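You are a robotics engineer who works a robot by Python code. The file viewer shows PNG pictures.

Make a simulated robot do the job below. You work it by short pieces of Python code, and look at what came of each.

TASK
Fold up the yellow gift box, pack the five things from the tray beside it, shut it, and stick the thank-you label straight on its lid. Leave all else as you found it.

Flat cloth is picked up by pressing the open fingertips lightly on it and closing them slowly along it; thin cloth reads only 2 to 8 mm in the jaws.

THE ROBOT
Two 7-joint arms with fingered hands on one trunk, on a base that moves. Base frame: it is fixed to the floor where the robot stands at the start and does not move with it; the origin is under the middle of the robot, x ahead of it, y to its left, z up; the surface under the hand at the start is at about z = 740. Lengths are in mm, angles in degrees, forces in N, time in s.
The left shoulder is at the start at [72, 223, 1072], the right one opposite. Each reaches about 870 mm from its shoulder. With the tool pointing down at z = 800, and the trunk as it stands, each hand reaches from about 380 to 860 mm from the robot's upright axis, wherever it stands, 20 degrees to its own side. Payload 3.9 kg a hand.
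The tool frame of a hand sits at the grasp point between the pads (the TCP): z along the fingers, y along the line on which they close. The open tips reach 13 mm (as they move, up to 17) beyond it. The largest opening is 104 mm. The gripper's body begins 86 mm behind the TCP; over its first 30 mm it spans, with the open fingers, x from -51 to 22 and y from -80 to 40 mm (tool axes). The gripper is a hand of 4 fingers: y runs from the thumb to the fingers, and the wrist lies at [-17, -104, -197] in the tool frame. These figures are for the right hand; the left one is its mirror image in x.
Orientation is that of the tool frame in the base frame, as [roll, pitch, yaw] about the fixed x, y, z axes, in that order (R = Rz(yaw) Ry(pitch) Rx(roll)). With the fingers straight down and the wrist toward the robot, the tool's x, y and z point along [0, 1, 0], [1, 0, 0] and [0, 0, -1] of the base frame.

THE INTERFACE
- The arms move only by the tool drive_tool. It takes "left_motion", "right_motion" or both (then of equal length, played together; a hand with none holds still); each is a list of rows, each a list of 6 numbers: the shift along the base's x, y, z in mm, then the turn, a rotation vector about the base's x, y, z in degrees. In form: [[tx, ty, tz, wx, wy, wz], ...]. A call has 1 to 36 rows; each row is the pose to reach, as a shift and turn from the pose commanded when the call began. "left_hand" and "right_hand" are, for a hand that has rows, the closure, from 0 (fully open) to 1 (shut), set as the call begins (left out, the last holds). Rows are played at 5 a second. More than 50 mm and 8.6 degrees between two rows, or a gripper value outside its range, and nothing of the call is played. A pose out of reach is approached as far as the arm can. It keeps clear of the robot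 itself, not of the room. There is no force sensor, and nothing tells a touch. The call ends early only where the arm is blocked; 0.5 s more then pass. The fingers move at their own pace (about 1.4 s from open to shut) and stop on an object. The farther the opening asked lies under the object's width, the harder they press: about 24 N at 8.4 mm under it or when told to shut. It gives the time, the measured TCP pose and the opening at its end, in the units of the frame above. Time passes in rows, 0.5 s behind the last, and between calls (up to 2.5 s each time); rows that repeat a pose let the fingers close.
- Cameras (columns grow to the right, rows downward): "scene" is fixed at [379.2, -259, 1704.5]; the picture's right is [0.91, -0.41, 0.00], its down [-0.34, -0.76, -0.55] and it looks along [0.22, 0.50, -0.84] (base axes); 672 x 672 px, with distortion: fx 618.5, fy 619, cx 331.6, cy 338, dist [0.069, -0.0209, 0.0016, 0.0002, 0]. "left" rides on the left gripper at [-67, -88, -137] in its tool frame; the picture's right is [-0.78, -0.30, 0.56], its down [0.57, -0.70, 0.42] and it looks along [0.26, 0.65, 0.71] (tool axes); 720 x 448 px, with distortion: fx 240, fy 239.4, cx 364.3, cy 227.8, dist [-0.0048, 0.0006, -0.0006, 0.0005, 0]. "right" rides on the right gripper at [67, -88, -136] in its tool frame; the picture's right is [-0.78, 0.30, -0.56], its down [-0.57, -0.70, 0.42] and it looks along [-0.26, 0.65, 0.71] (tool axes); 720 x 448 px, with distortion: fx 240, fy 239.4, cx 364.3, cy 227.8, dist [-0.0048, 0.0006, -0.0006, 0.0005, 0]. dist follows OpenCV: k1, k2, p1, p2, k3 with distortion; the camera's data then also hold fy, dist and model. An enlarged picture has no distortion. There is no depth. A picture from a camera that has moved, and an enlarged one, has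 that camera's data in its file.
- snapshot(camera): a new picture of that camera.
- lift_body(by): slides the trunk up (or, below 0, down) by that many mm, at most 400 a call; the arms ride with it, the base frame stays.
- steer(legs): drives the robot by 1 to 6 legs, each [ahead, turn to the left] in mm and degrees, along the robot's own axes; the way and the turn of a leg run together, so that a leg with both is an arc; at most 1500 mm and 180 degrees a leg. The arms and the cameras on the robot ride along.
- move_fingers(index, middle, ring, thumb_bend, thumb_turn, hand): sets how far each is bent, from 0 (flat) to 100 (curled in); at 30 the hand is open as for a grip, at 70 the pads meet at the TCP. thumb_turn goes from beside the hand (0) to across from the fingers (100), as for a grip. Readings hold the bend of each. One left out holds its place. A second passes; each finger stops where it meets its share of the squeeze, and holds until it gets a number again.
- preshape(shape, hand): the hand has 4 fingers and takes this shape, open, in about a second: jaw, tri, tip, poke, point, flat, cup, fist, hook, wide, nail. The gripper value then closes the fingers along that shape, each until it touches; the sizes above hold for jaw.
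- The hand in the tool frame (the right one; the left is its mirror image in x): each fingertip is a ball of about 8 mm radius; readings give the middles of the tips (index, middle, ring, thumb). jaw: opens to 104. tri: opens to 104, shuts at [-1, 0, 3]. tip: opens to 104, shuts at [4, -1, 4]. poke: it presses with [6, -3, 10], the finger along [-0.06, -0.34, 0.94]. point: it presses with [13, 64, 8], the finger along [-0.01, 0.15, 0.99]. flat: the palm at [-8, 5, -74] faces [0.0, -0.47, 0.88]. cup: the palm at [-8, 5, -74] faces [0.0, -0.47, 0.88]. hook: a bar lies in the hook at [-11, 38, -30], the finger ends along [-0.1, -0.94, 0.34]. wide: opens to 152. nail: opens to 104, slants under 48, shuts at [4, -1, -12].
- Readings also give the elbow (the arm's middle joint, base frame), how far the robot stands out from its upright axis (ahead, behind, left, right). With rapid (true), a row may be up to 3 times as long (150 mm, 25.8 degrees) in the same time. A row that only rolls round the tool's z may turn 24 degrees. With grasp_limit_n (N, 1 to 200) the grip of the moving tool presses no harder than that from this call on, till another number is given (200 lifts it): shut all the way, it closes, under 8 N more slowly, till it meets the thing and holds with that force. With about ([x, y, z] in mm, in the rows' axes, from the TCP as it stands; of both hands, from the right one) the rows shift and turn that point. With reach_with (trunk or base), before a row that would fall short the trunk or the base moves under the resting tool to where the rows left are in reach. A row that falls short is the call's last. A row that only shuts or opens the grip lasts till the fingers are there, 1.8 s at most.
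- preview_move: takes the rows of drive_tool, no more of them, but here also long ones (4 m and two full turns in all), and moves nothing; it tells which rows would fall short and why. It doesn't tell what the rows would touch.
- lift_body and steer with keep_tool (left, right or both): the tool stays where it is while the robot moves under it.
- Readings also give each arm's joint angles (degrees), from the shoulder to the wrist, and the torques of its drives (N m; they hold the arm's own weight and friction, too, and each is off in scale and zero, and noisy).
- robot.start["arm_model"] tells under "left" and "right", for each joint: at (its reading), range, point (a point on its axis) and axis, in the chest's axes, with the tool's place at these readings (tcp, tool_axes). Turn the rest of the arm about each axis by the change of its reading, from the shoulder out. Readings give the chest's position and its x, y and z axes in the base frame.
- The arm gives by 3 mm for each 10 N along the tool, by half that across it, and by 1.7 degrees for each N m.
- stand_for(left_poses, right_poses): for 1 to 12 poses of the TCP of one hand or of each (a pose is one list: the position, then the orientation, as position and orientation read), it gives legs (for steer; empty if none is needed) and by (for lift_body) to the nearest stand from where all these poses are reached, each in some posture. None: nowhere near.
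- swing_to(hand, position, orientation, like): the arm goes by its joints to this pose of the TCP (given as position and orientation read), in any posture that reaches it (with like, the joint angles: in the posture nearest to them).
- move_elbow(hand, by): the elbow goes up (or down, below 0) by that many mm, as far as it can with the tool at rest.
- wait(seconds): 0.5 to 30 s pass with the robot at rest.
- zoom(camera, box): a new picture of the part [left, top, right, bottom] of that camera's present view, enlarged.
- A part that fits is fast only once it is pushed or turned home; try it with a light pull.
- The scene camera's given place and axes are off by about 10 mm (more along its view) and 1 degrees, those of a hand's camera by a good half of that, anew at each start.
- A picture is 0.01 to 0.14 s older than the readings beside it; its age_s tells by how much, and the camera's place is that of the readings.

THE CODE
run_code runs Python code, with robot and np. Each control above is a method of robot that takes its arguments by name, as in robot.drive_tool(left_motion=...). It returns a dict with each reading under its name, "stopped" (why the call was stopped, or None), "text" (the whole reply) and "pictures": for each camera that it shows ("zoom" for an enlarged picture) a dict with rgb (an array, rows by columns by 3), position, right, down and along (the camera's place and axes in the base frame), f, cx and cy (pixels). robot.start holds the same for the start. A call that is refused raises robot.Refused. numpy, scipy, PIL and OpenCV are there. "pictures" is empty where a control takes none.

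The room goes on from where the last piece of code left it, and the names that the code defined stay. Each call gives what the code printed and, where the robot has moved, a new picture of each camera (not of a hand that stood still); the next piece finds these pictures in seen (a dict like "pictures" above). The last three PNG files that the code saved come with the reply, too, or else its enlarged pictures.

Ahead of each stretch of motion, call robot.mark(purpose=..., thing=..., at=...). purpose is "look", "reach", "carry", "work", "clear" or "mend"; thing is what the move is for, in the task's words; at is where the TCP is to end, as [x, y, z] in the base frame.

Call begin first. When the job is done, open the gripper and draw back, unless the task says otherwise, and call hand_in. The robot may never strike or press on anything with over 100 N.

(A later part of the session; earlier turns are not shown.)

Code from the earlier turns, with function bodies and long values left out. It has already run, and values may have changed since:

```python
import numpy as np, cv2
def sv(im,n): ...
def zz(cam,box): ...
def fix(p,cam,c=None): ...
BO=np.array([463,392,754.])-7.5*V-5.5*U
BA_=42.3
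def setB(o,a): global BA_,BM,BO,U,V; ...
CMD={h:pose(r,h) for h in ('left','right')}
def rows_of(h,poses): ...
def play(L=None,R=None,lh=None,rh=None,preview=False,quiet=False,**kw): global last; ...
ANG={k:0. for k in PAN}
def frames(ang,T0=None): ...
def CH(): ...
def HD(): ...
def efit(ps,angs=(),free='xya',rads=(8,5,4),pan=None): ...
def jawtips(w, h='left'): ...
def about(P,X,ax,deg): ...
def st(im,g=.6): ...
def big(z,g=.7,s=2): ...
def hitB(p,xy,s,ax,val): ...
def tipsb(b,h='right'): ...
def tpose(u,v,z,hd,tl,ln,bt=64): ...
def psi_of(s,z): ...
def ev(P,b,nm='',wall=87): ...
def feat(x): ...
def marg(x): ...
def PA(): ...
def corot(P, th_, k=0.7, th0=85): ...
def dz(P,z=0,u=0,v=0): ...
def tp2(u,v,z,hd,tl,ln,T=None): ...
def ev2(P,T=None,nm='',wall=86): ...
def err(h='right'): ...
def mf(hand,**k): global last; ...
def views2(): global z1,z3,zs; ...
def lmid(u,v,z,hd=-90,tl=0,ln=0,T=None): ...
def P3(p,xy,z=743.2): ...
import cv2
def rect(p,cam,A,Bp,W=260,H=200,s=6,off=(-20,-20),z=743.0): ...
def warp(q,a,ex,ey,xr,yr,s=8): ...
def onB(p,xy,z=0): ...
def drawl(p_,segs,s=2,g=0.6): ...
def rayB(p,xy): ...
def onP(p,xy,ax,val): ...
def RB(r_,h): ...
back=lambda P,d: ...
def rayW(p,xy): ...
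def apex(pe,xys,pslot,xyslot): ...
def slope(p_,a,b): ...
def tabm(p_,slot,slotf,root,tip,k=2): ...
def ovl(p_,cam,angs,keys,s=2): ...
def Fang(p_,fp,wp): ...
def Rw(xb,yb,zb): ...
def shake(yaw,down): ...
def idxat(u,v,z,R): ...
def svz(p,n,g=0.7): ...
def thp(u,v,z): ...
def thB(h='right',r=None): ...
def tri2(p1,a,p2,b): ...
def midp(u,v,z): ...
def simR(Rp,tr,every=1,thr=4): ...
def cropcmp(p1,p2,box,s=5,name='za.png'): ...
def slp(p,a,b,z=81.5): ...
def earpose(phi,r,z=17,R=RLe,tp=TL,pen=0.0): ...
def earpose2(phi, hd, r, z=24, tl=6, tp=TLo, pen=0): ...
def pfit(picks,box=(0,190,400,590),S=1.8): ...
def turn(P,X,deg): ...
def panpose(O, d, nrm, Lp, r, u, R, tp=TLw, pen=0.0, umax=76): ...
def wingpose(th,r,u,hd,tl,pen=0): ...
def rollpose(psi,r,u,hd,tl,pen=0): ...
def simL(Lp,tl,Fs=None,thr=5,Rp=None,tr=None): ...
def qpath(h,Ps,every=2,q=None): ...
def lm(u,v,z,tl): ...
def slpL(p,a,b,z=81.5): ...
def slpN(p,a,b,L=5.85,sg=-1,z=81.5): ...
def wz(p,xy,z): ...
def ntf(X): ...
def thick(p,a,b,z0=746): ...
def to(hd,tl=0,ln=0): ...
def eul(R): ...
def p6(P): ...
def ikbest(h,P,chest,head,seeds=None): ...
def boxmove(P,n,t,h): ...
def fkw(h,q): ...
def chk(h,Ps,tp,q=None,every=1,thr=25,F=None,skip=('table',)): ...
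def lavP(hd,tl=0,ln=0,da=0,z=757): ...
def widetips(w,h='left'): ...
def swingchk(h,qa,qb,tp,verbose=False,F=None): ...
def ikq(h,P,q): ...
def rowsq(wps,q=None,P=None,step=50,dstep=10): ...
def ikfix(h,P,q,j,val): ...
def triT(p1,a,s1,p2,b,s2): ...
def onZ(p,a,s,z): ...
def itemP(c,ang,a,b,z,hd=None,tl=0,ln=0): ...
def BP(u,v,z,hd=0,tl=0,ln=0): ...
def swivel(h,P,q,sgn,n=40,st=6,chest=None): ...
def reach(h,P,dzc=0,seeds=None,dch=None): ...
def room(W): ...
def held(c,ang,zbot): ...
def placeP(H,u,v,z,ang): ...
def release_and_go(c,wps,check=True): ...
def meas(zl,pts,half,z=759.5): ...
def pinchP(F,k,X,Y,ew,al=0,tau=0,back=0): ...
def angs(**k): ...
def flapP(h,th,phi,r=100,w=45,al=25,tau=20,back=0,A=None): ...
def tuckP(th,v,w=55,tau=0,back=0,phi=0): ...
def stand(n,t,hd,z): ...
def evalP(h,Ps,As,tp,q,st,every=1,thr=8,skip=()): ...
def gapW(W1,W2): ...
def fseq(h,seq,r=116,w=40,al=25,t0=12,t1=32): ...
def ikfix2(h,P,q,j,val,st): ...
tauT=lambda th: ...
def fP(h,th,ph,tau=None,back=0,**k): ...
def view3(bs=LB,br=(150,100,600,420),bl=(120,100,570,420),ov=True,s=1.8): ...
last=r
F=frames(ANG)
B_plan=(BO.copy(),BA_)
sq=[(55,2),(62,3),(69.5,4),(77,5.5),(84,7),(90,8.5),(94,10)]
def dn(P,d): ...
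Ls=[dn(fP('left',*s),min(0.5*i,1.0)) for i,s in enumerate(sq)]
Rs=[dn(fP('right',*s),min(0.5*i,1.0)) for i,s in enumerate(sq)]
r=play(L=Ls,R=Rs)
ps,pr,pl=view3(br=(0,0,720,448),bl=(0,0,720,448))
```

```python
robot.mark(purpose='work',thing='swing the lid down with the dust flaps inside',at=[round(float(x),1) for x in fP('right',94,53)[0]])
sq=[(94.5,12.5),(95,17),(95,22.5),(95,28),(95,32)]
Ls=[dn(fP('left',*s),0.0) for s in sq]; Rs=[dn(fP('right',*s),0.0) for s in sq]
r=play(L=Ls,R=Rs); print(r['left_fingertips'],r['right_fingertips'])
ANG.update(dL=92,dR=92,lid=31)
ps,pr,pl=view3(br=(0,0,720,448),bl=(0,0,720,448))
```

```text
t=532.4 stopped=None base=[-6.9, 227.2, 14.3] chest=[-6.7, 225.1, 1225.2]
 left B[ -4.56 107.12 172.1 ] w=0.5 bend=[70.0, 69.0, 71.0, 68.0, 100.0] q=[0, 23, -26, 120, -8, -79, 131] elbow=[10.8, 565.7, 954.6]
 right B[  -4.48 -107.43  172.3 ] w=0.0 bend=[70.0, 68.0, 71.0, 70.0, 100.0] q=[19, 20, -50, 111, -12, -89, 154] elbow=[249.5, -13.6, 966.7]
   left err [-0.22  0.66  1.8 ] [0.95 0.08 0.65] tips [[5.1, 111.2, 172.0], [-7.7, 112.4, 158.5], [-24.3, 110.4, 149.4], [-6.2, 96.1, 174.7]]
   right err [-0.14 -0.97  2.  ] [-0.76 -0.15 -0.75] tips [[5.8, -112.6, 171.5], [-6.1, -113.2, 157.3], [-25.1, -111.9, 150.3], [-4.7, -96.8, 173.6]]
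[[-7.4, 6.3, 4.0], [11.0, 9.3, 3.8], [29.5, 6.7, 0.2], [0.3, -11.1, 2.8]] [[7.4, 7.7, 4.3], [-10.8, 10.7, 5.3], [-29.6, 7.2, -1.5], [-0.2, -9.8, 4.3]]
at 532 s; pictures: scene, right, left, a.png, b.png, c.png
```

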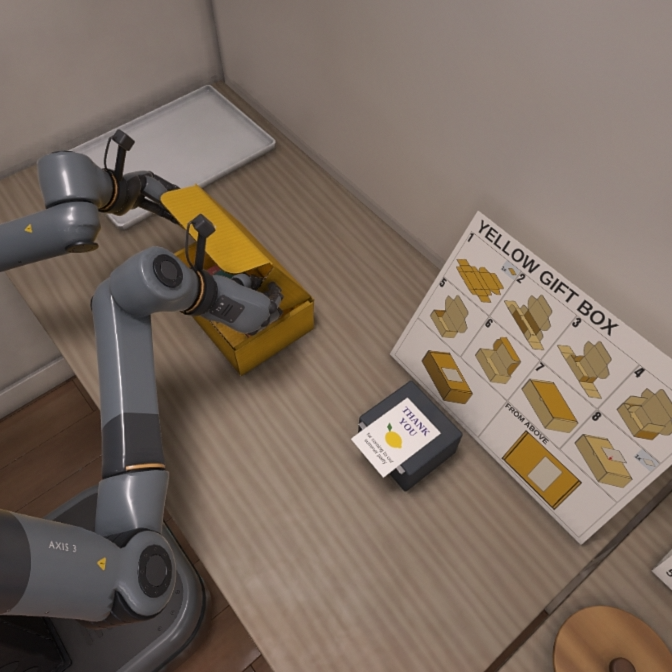

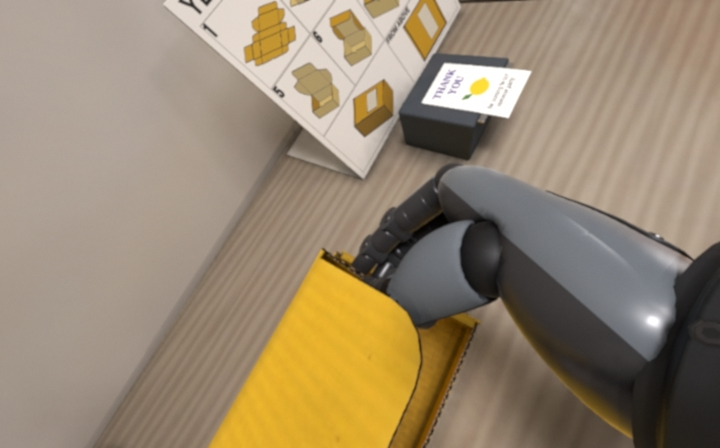

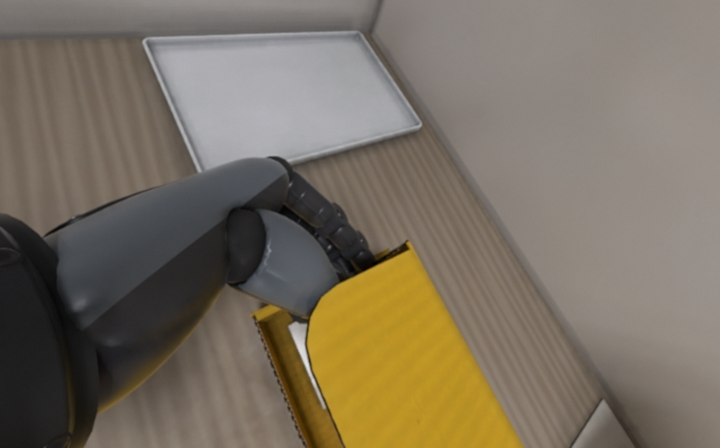

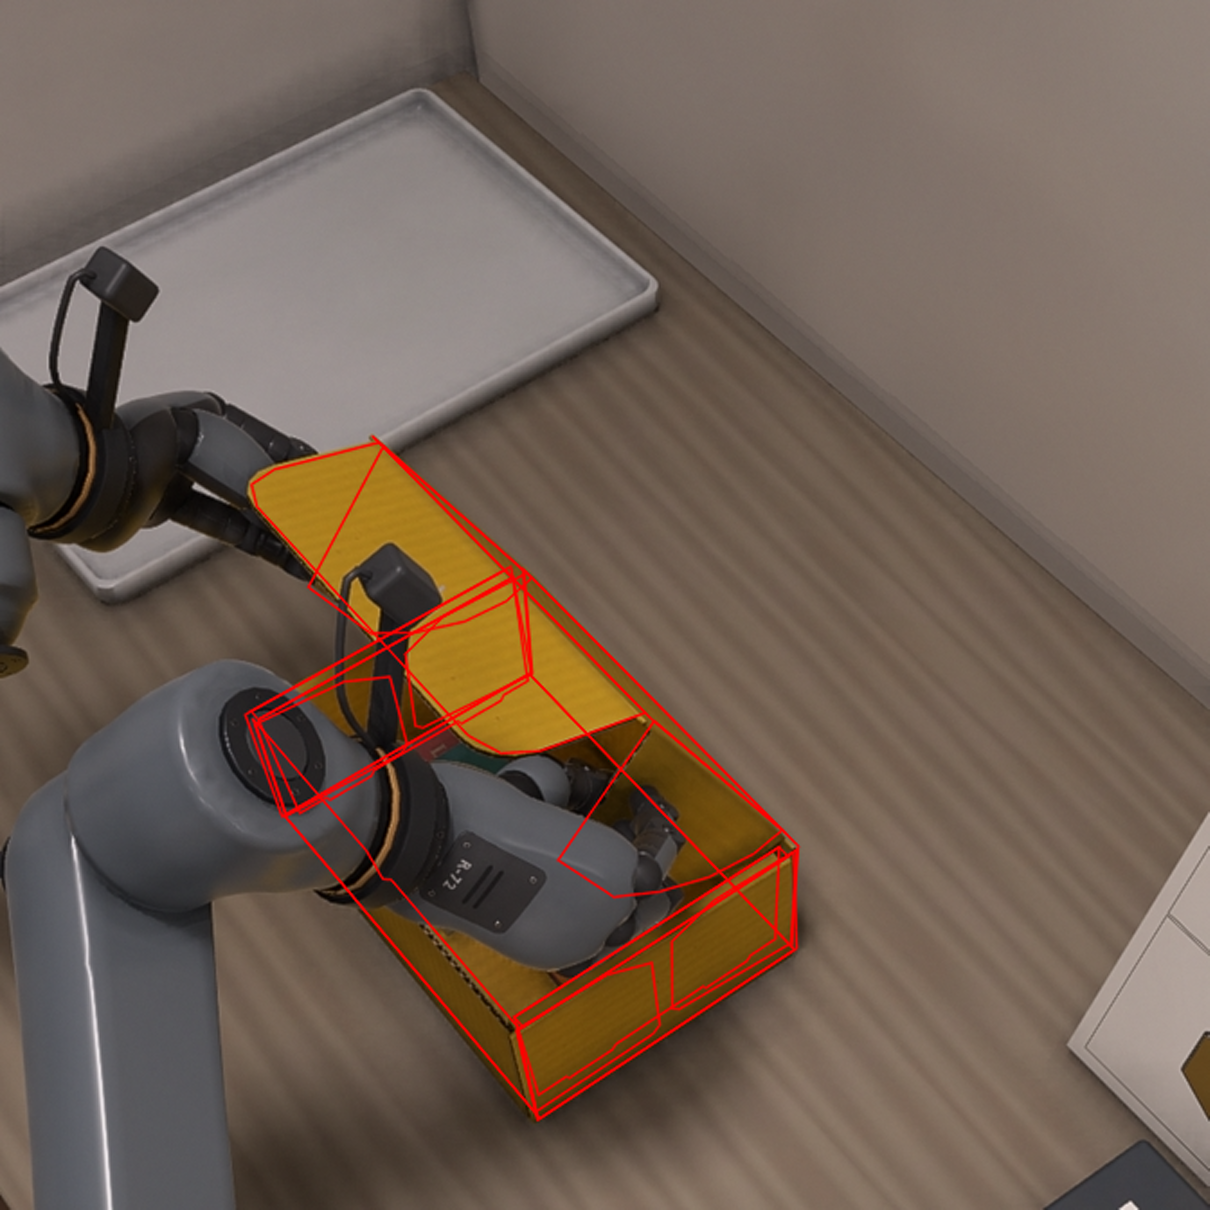

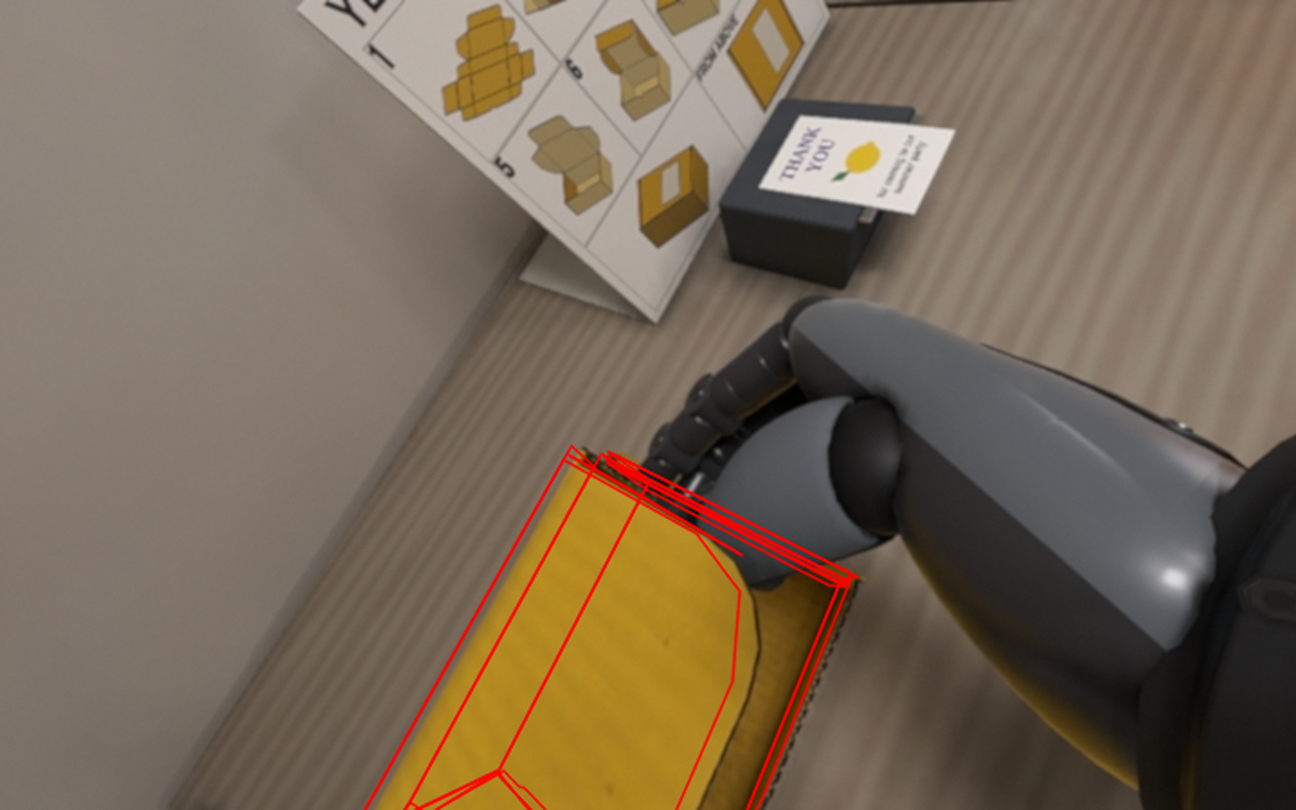

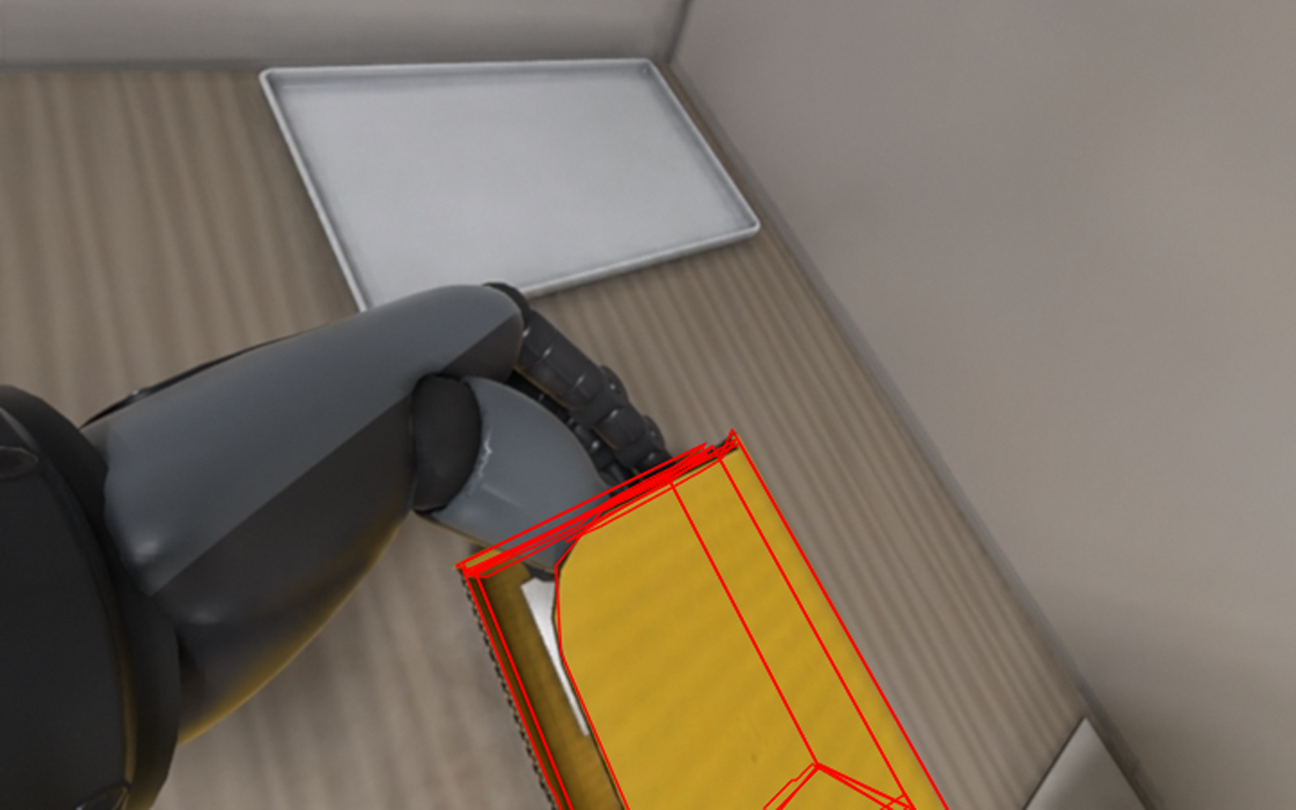

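```python
sq=[(94.5,35),(94,40),(93.5,46),(93,52),(93,56)]
Ls=[dn(fP('left',*s),0.0) for s in sq]; Rs=[dn(fP('right',*s),0.0) for s in sq]
pv=robot.preview_move(left_motion=rows_of('left',Ls),right_motion=rows_of('right',Rs))['text']; print(pv[:200])
if 'every row is in reach' in pv:
    r=play(L=Ls,R=Rs); print(r['left_fingertips'],r['right_fingertips'])
ANG.update(dL=92,dR=92,lid=55)
ps,pr,pl=view3(bs=(120,150,370,400),br=(0,0,720,448),bl=(0,0,720,448))
```

```text
every row is in reach
left fingertips at the last pose, as now bent (base frame): [[472.0, 539.0, 873.0], [466.0, 539.0, 855.0], [454.0, 535.0, 840.0], [464.0, 522.0, 871.0]]
right fingertips at the l
t=533.9 stopped=None base=[-6.9, 227.2, 14.3] chest=[-6.9, 225.5, 1225.2]
 left B[-29.5  108.92 126.5 ] w=0.7 bend=[70.0, 69.0, 71.0, 68.0, 100.0] q=[-20, 16, -25, 109, -48, -35, 153] elbow=[-87.0, 504.8, 955.4]
 right B[ -31.76 -110.29  128.3 ] w=0.3 bend=[70.0, 67.0, 70.0, 70.0, 100.0] q=[-1, 18, -51, 100, -54, -60, 171] elbow=[148.4, -34.6, 944.8]
   left err [3.49 1.1  0.53] [0.53 0.02 0.9 ] tips [[-20.8, 113.1, 129.8], [-26.7, 114.5, 113.0], [-38.2, 113.2, 97.8], [-32.3, 97.9, 128.0]]
   right err [ 1.23 -2.47  2.33] [-0.15 -0.23 -1.09] tips [[-22.0, -115.2, 131.8], [-27.1, -116.6, 114.1], [-39.9, -115.2, 99.0], [-33.9, -101.0, 130.1]]
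[[-6.7, 6.7, 3.8], [11.0, 9.3, 3.8], [29.5, 6.7, 0.2], [0.3, -11.1, 2.8]] [[7.4, 7.7, 4.3], [-10.8, 11.0, 5.1], [-29.8, 7.8, 0.3], [0.3, -9.4, 2.4]]
at 534 s; pictures: scene, right, left, a.png, b.png, c.png
```

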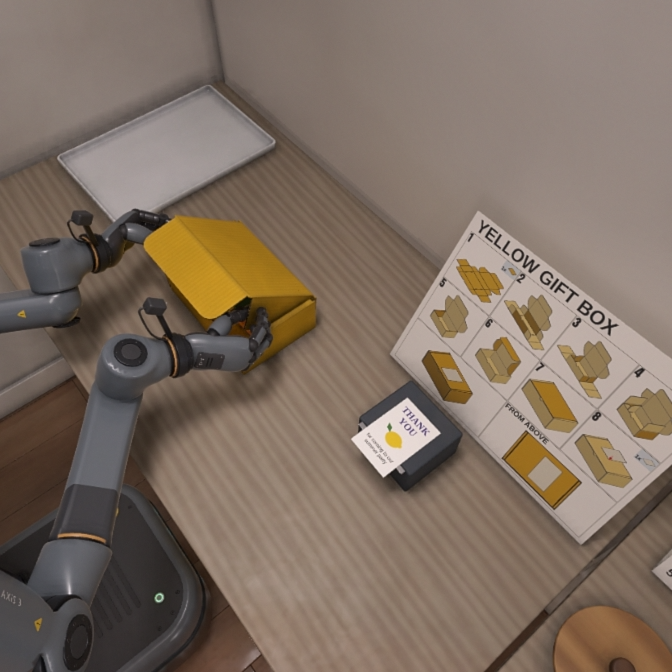

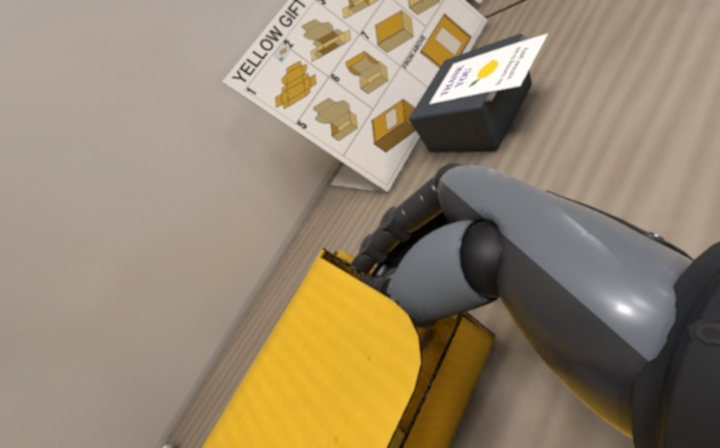

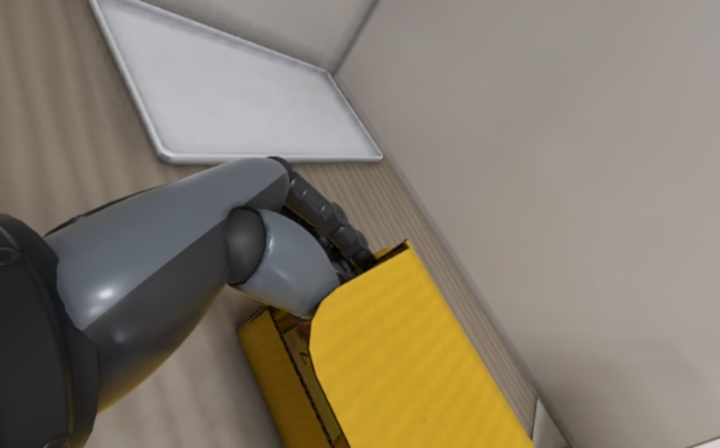

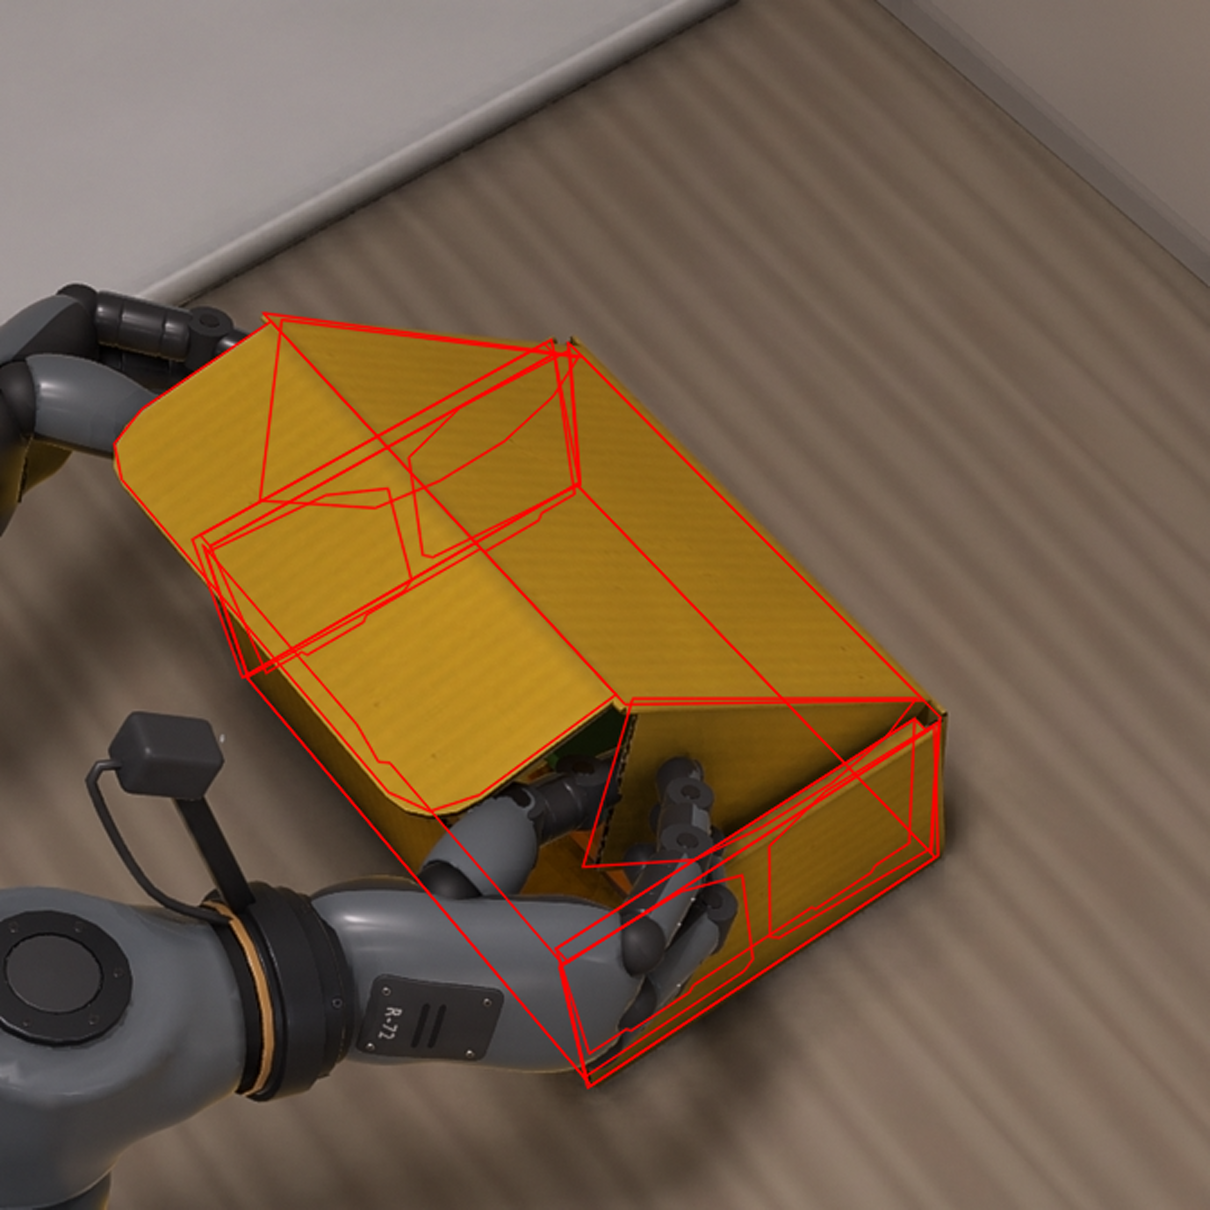

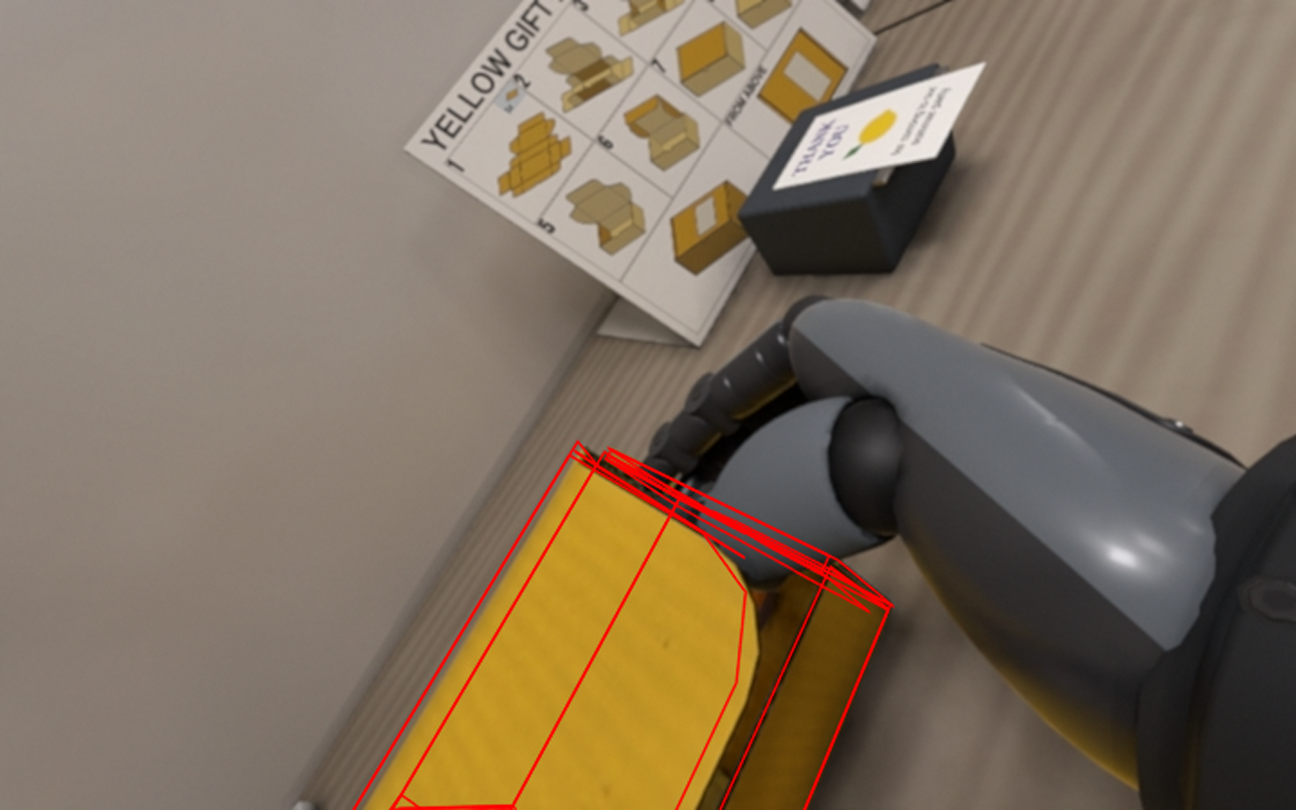

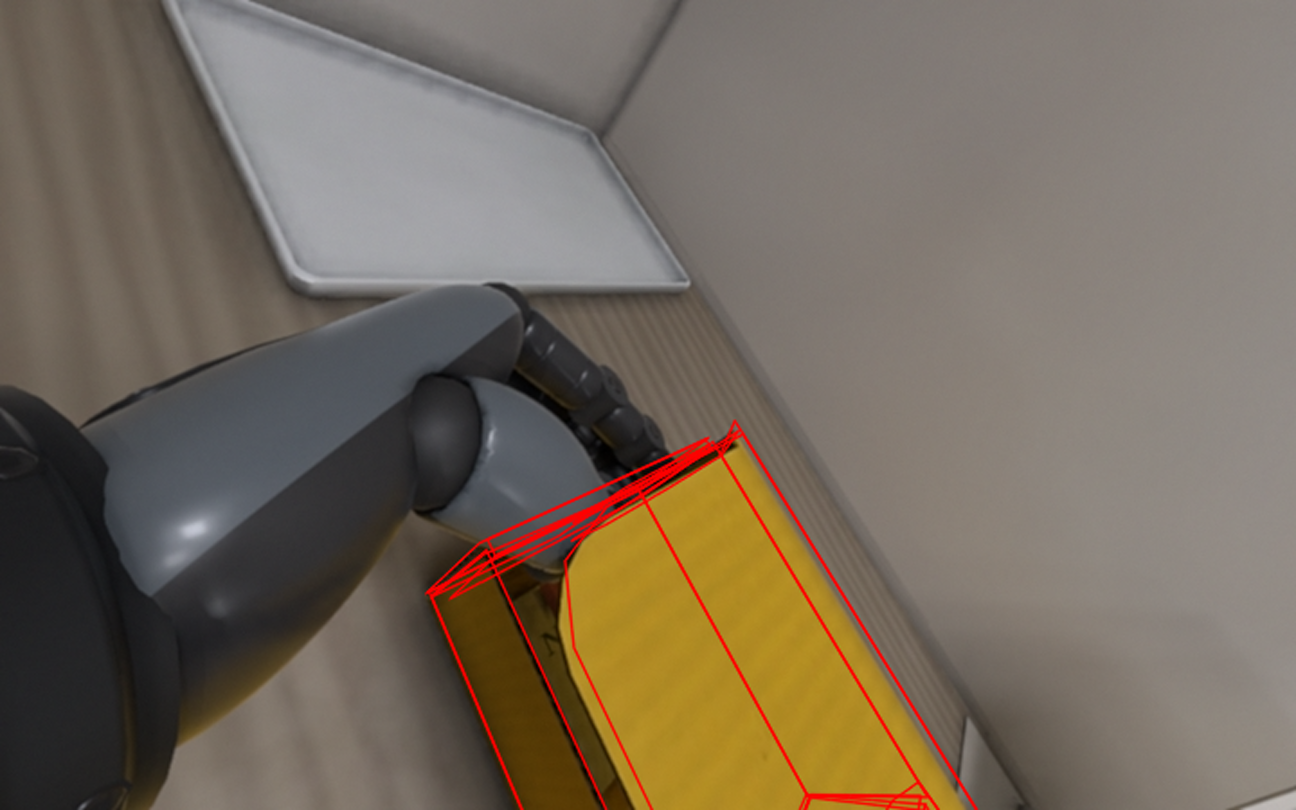

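```python
efit([ps,pr,pl],angs=('K','lid','tuck'),rads=(6,4,3))
ST=(CH(),HD())
for h,s in (('left',1),('right',-1)):
    P0_=CMD[h]; Ps=[P0_,dz(P0_,1,u=-15,v=s*1),dz(P0_,2,u=-30,v=s*3),dz(P0_,4,u=-38,v=s*16),dz(P0_,8,u=-40,v=s*35),dz(P0_,14,u=-40,v=s*55)]
    for A in (angs(),angs(lid=45)):
        print(h,A['lid']); evalP(h,Ps,[A]*6,jawtips(20,h),last[h+'_joint angles'],ST,thr=9)
```

```text
n,t [613.1 294.7] head 0.3 zrp [0. 0. 0.] {'K': 83.5, 'lid': 58.4, 'tuck': 44.0} med res 0.37 {'base': 34, 'F': 34, 'K': 21, 'lid': 57, 'tuck': 41, 'eLF': 9, 'eRB': 4, 'dR': 4, 'sL': 8, 'sR': 18, 'eRF': 5, 'pR': 1, 'dL': 4, 'pL': 1, 'iL': 1}
left 58.437994226227005
l 0 [-20, 17, -25, 110, -47, -34, 153] e0 [('pL/ringT', -0.4), ('sL/ringT', 0.7), ('iL/ringT', 3.6), ('dL/midT', 4.8)]
l 1 [-23, 17, -26, 112, -48, -34, 153] e0 [('pL/ringT', 0.7), ('sL/ringT', 1.6), ('iL/ringT', 5.0), ('dL/midT', 6.1)]
l 2 [-26, 18, -26, 114, -50, -33, 154] e0 [('pL/ringT', 2.0), ('sL/ringT', 2.8), ('iL/ringT', 7.1), ('dL/midT', 8.7)]
l 3 [-27, 19, -24, 115, -49, -32, 154] e0 []
l 4 [-28, 22, -22, 117, -46, -31, 154] e0 []
l 5 [-29, 25, -20, 118, -42, -30, 153] e0 []
left 45
l 0 [-20, 17, -25, 110, -47, -34, 153] e0 [('pL/ringT', -0.4), ('sL/ringT', 0.7), ('dL/thT', 3.1), ('dL/thM', 3.6)]
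l 1 [-23, 17, -26, 112, -48, -34, 153] e0 [('pL/ringT', 0.7), ('sL/ringT', 1.6), ('iL/ringT', 5.0), ('dL/thT', 6.9)]
l 2 [-26, 18, -26, 114, -50, -33, 154] e0 [('pL/ringT', 2.0), ('sL/ringT', 2.8), ('iL/ringT', 7.1)]
l 3 [-27, 19, -24, 115, -49, -32, 154] e0 []
l 4 [-28, 22, -22, 117, -46, -31, 154] e0 []
l 5 [-29, 25, -20, 118, -42, -30, 153] e0 []
right 58.437994226227005
r 0 [-2, 18, -50, 100, -55, -58, 170] e0 [('pR/ringT', -0.4), ('sR/ringT', 0.9), ('iR/ringT', 2.5), ('dR/midT', 3.2)]
r 1 [-4, 18, -51, 102, -56, -58, 170] e0 [('pR/ringT', 0.6), ('sR/ringT', 1.7), ('iR/ringT', 3.9), ('dR/midT', 4.5)]
r 2 [-7, 19, -51, 104, -58, -58, 170] e0 [('pR/ringT', 1.7), ('sR/ringT', 2.6), ('iR/ringT', 5.9), ('dR/midT', 7.2)]
r 3 [-9, 21, -51, 107, -58, -57, 170] e0 []
r 4 [-10, 24, -49, 110, -57, -56, 170] e0 []
r 5 [-11, 27, -47, 113, -55, -55, 169] e0 []
right 45
r 0 [-2, 18, -50, 100, -55, -58, 170] e0 [('pR/ringT', -0.4), ('sR/ringT', 0.9), ('iR/ringT', 2.5), ('dR/midT', 4.0)]
r 1 [-4, 18, -51, 102, -56, -58, 170] e0 [('pR/ringT', 0.6), ('sR/ringT', 1.7), ('iR/ringT', 3.9), ('dR/idxT', 5.8)]
r 2 [-7, 19, -51, 104, -58, -58, 170] e0 [('pR/ringT', 1.7), ('sR/ringT', 2.6), ('iR/ringT', 5.9), ('dR/idxT', 8.2)]
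r 3 [-9, 21, -51, 107, -58, -57, 170] e0 []
r 4 [-10, 24, -49, 110, -57, -56, 170] e0 []
r 5 [-11, 27, -47, 113, -55, -55, 169] e0 []
at 534 s; pictures: none, as the robot has not moved
```

```python
robot.mark(purpose='clear',thing='dust flaps of the lid',at=[round(float(x),1) for x in dz(CMD['right'],30,u=-40,v=-62)[0]])
PL0=dz(CMD['left'],3,u=1); PR0=dz(CMD['right'],3,u=1)
r=play(L=[PL0]*2,R=[PR0]*2,lh=0.885,rh=0.83,quiet=True); print(r['left_width'],r['right_width'])
if min(r['left_width'],r['right_width'])>10:
    W={}
    for h,s,P0_ in (('left',1,PL0),('right',-1,PR0)):
        W[h]=[dz(P0_,1,u=-6),dz(P0_,2,u=-18,v=s*1),dz(P0_,3,u=-31,v=s*4),dz(P0_,6,u=-39,v=s*17),dz(P0_,13,u=-41,v=s*37),dz(P0_,23,u=-41,v=s*55),dz(P0_,28,u=-41,v=s*62)]
    r=play(L=W['left'],R=W['right'])
ps,pr,pl=view3(bs=(120,150,370,400),br=(0,0,720,448),bl=(0,0,720,448))
```

```text
5.2 5.3
at 535 s; pictures: scene, right, left, a.png, b.png, c.png
```

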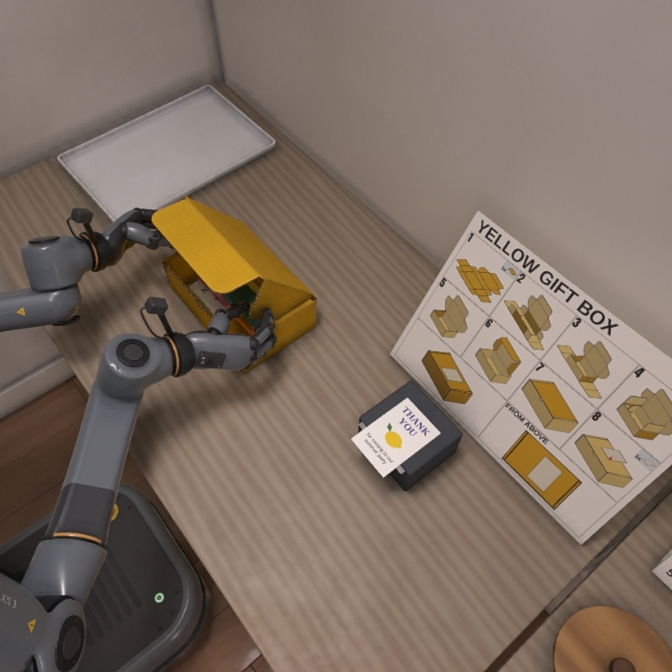

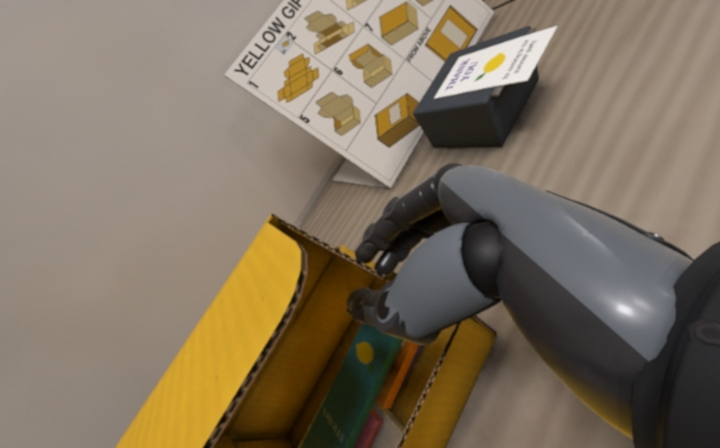

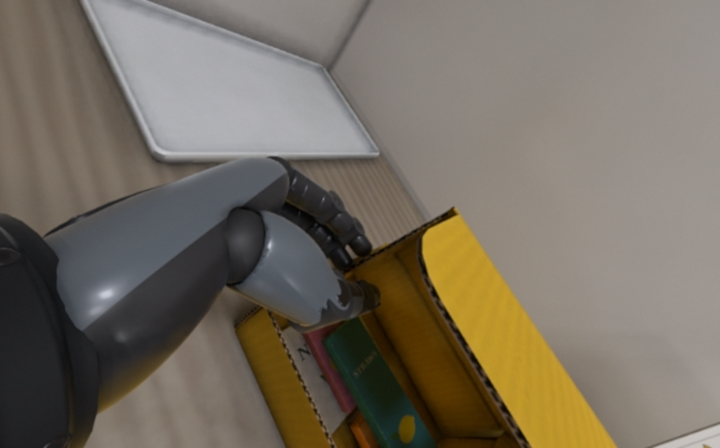

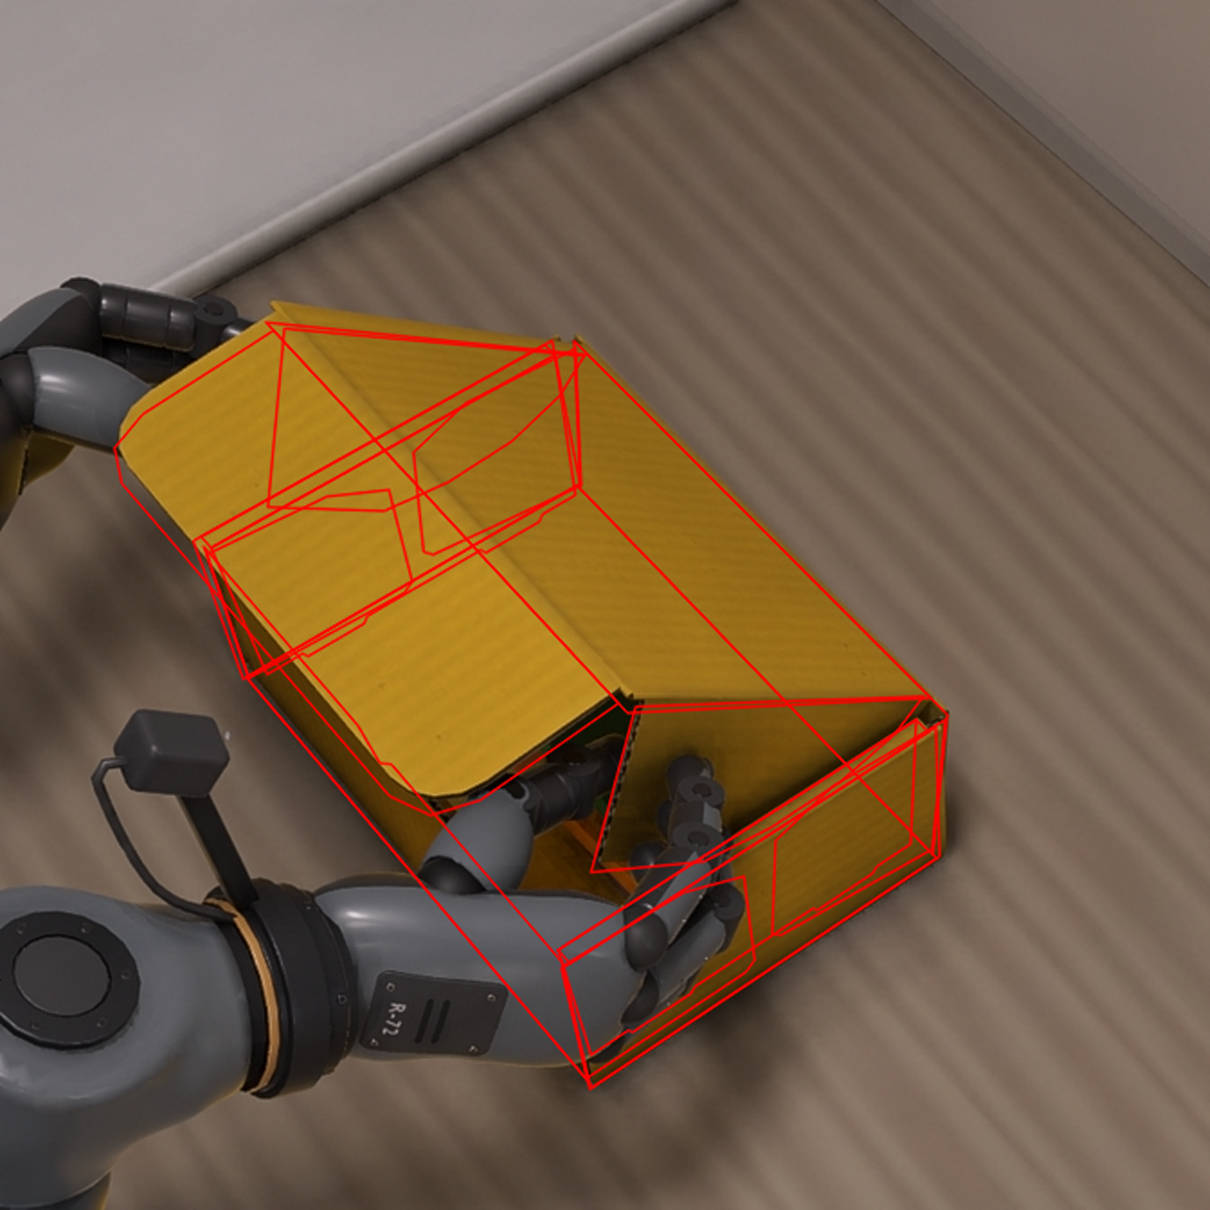

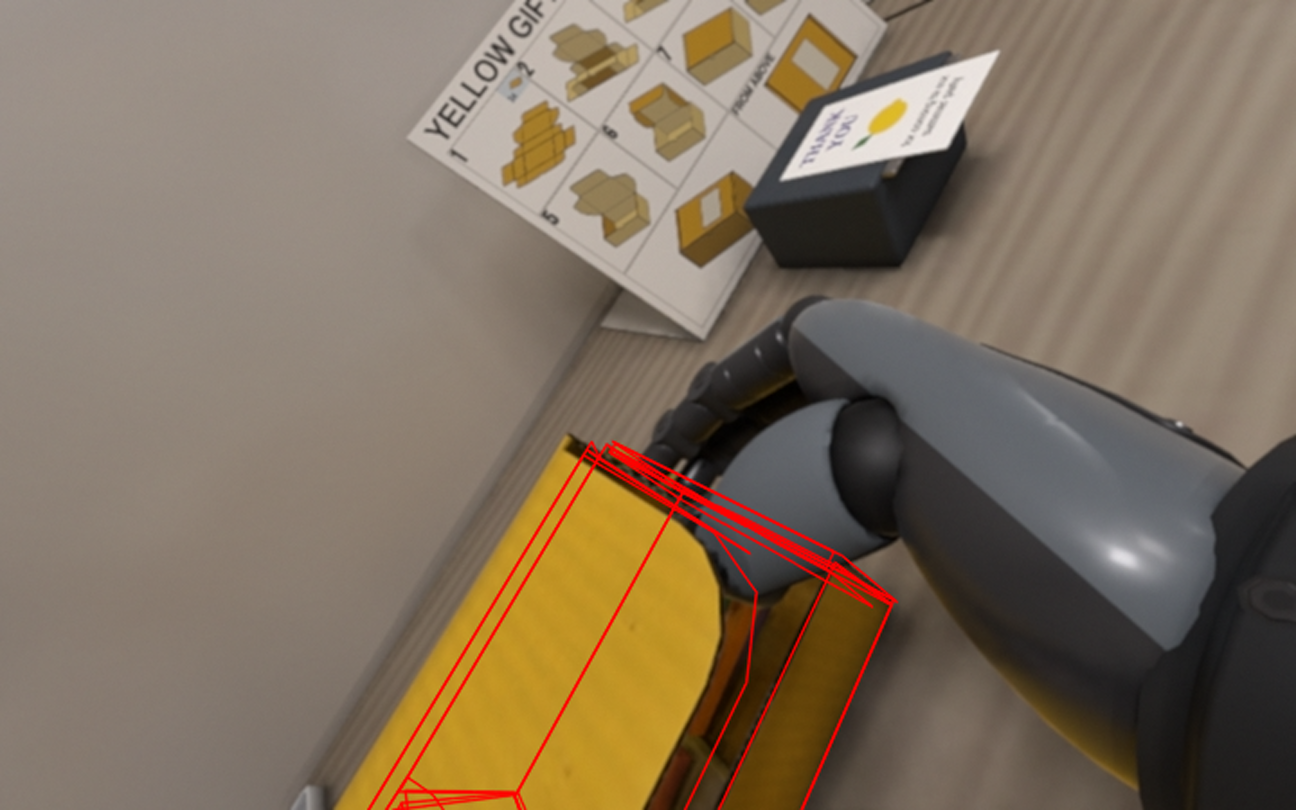

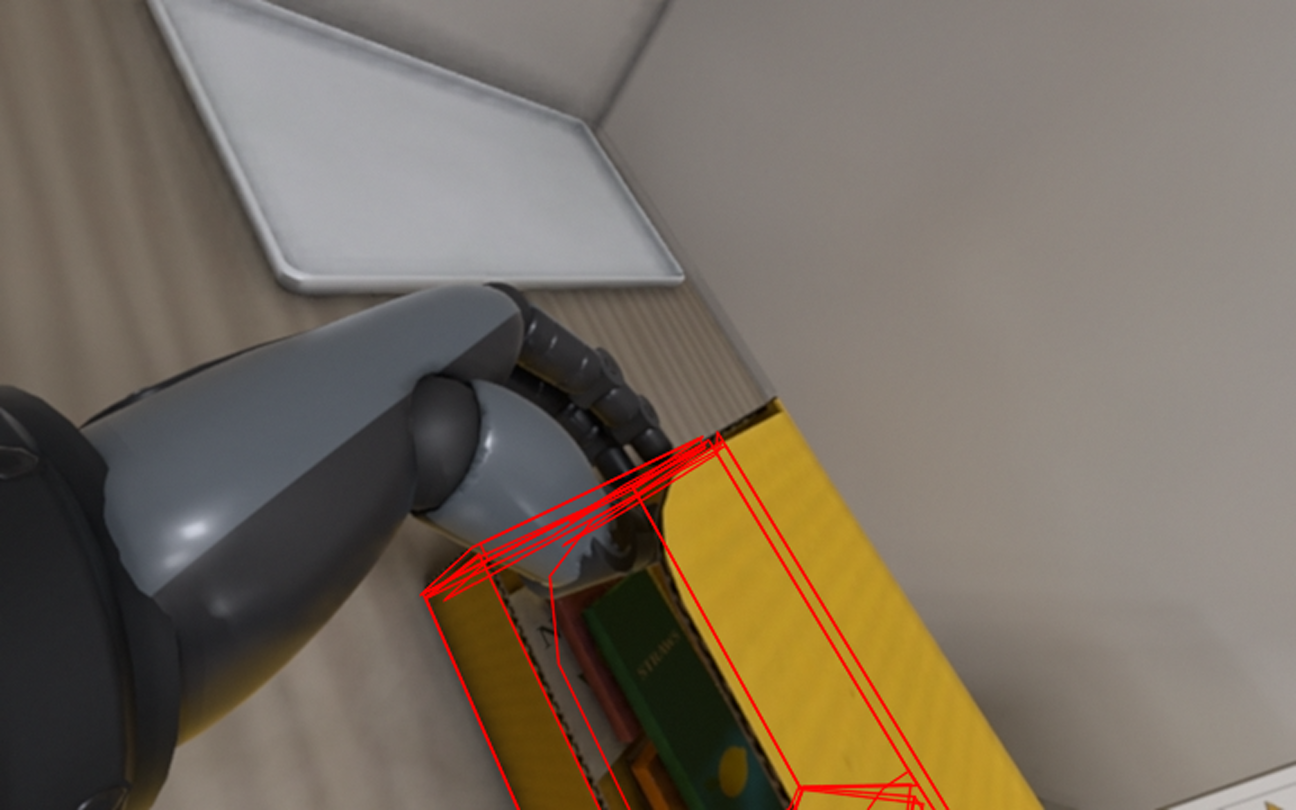

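```python
ANG.update(lid=42,K=84.5,tuck=46,dL=87,dR=87)
ps,pr,pl=view3(bs=(120,150,370,400),br=(0,0,720,448),bl=(0,0,720,448))
efit([ps,pr,pl],angs=('K','lid','tuck'),rads=(12,8,4,3))
ps,pr,pl=view3(bs=(120,150,370,400),br=(0,0,720,448),bl=(0,0,720,448))
zs5=fix(zz('scene',(235,265,325,355)),'scene'); sv(cv2.resize((255*(zs5['rgb']/255.)**0.7).astype(np.uint8),None,fx=1.6,fy=1.6,interpolation=cv2.INTER_CUBIC),'b.png')
```

```text
n,t [614.8 295.4] head -0.1 zrp [0. 0. 0.] {'K': 83.6, 'lid': 44.6, 'tuck': 47.7} med res 0.60 {'base': 34, 'F': 42, 'K': 43, 'lid': 66, 'tuck': 42, 'eLF': 9, 'eRB': 4, 'dL': 13, 'dR': 7, 'sL': 9, 'pL': 1, 'sR': 23, 'iR': 5, 'eRF': 5, 'pR': 2, 'eLB': 1, 'iL': 3}
at 535 s; pictures: a.png, c.png, b.png
```

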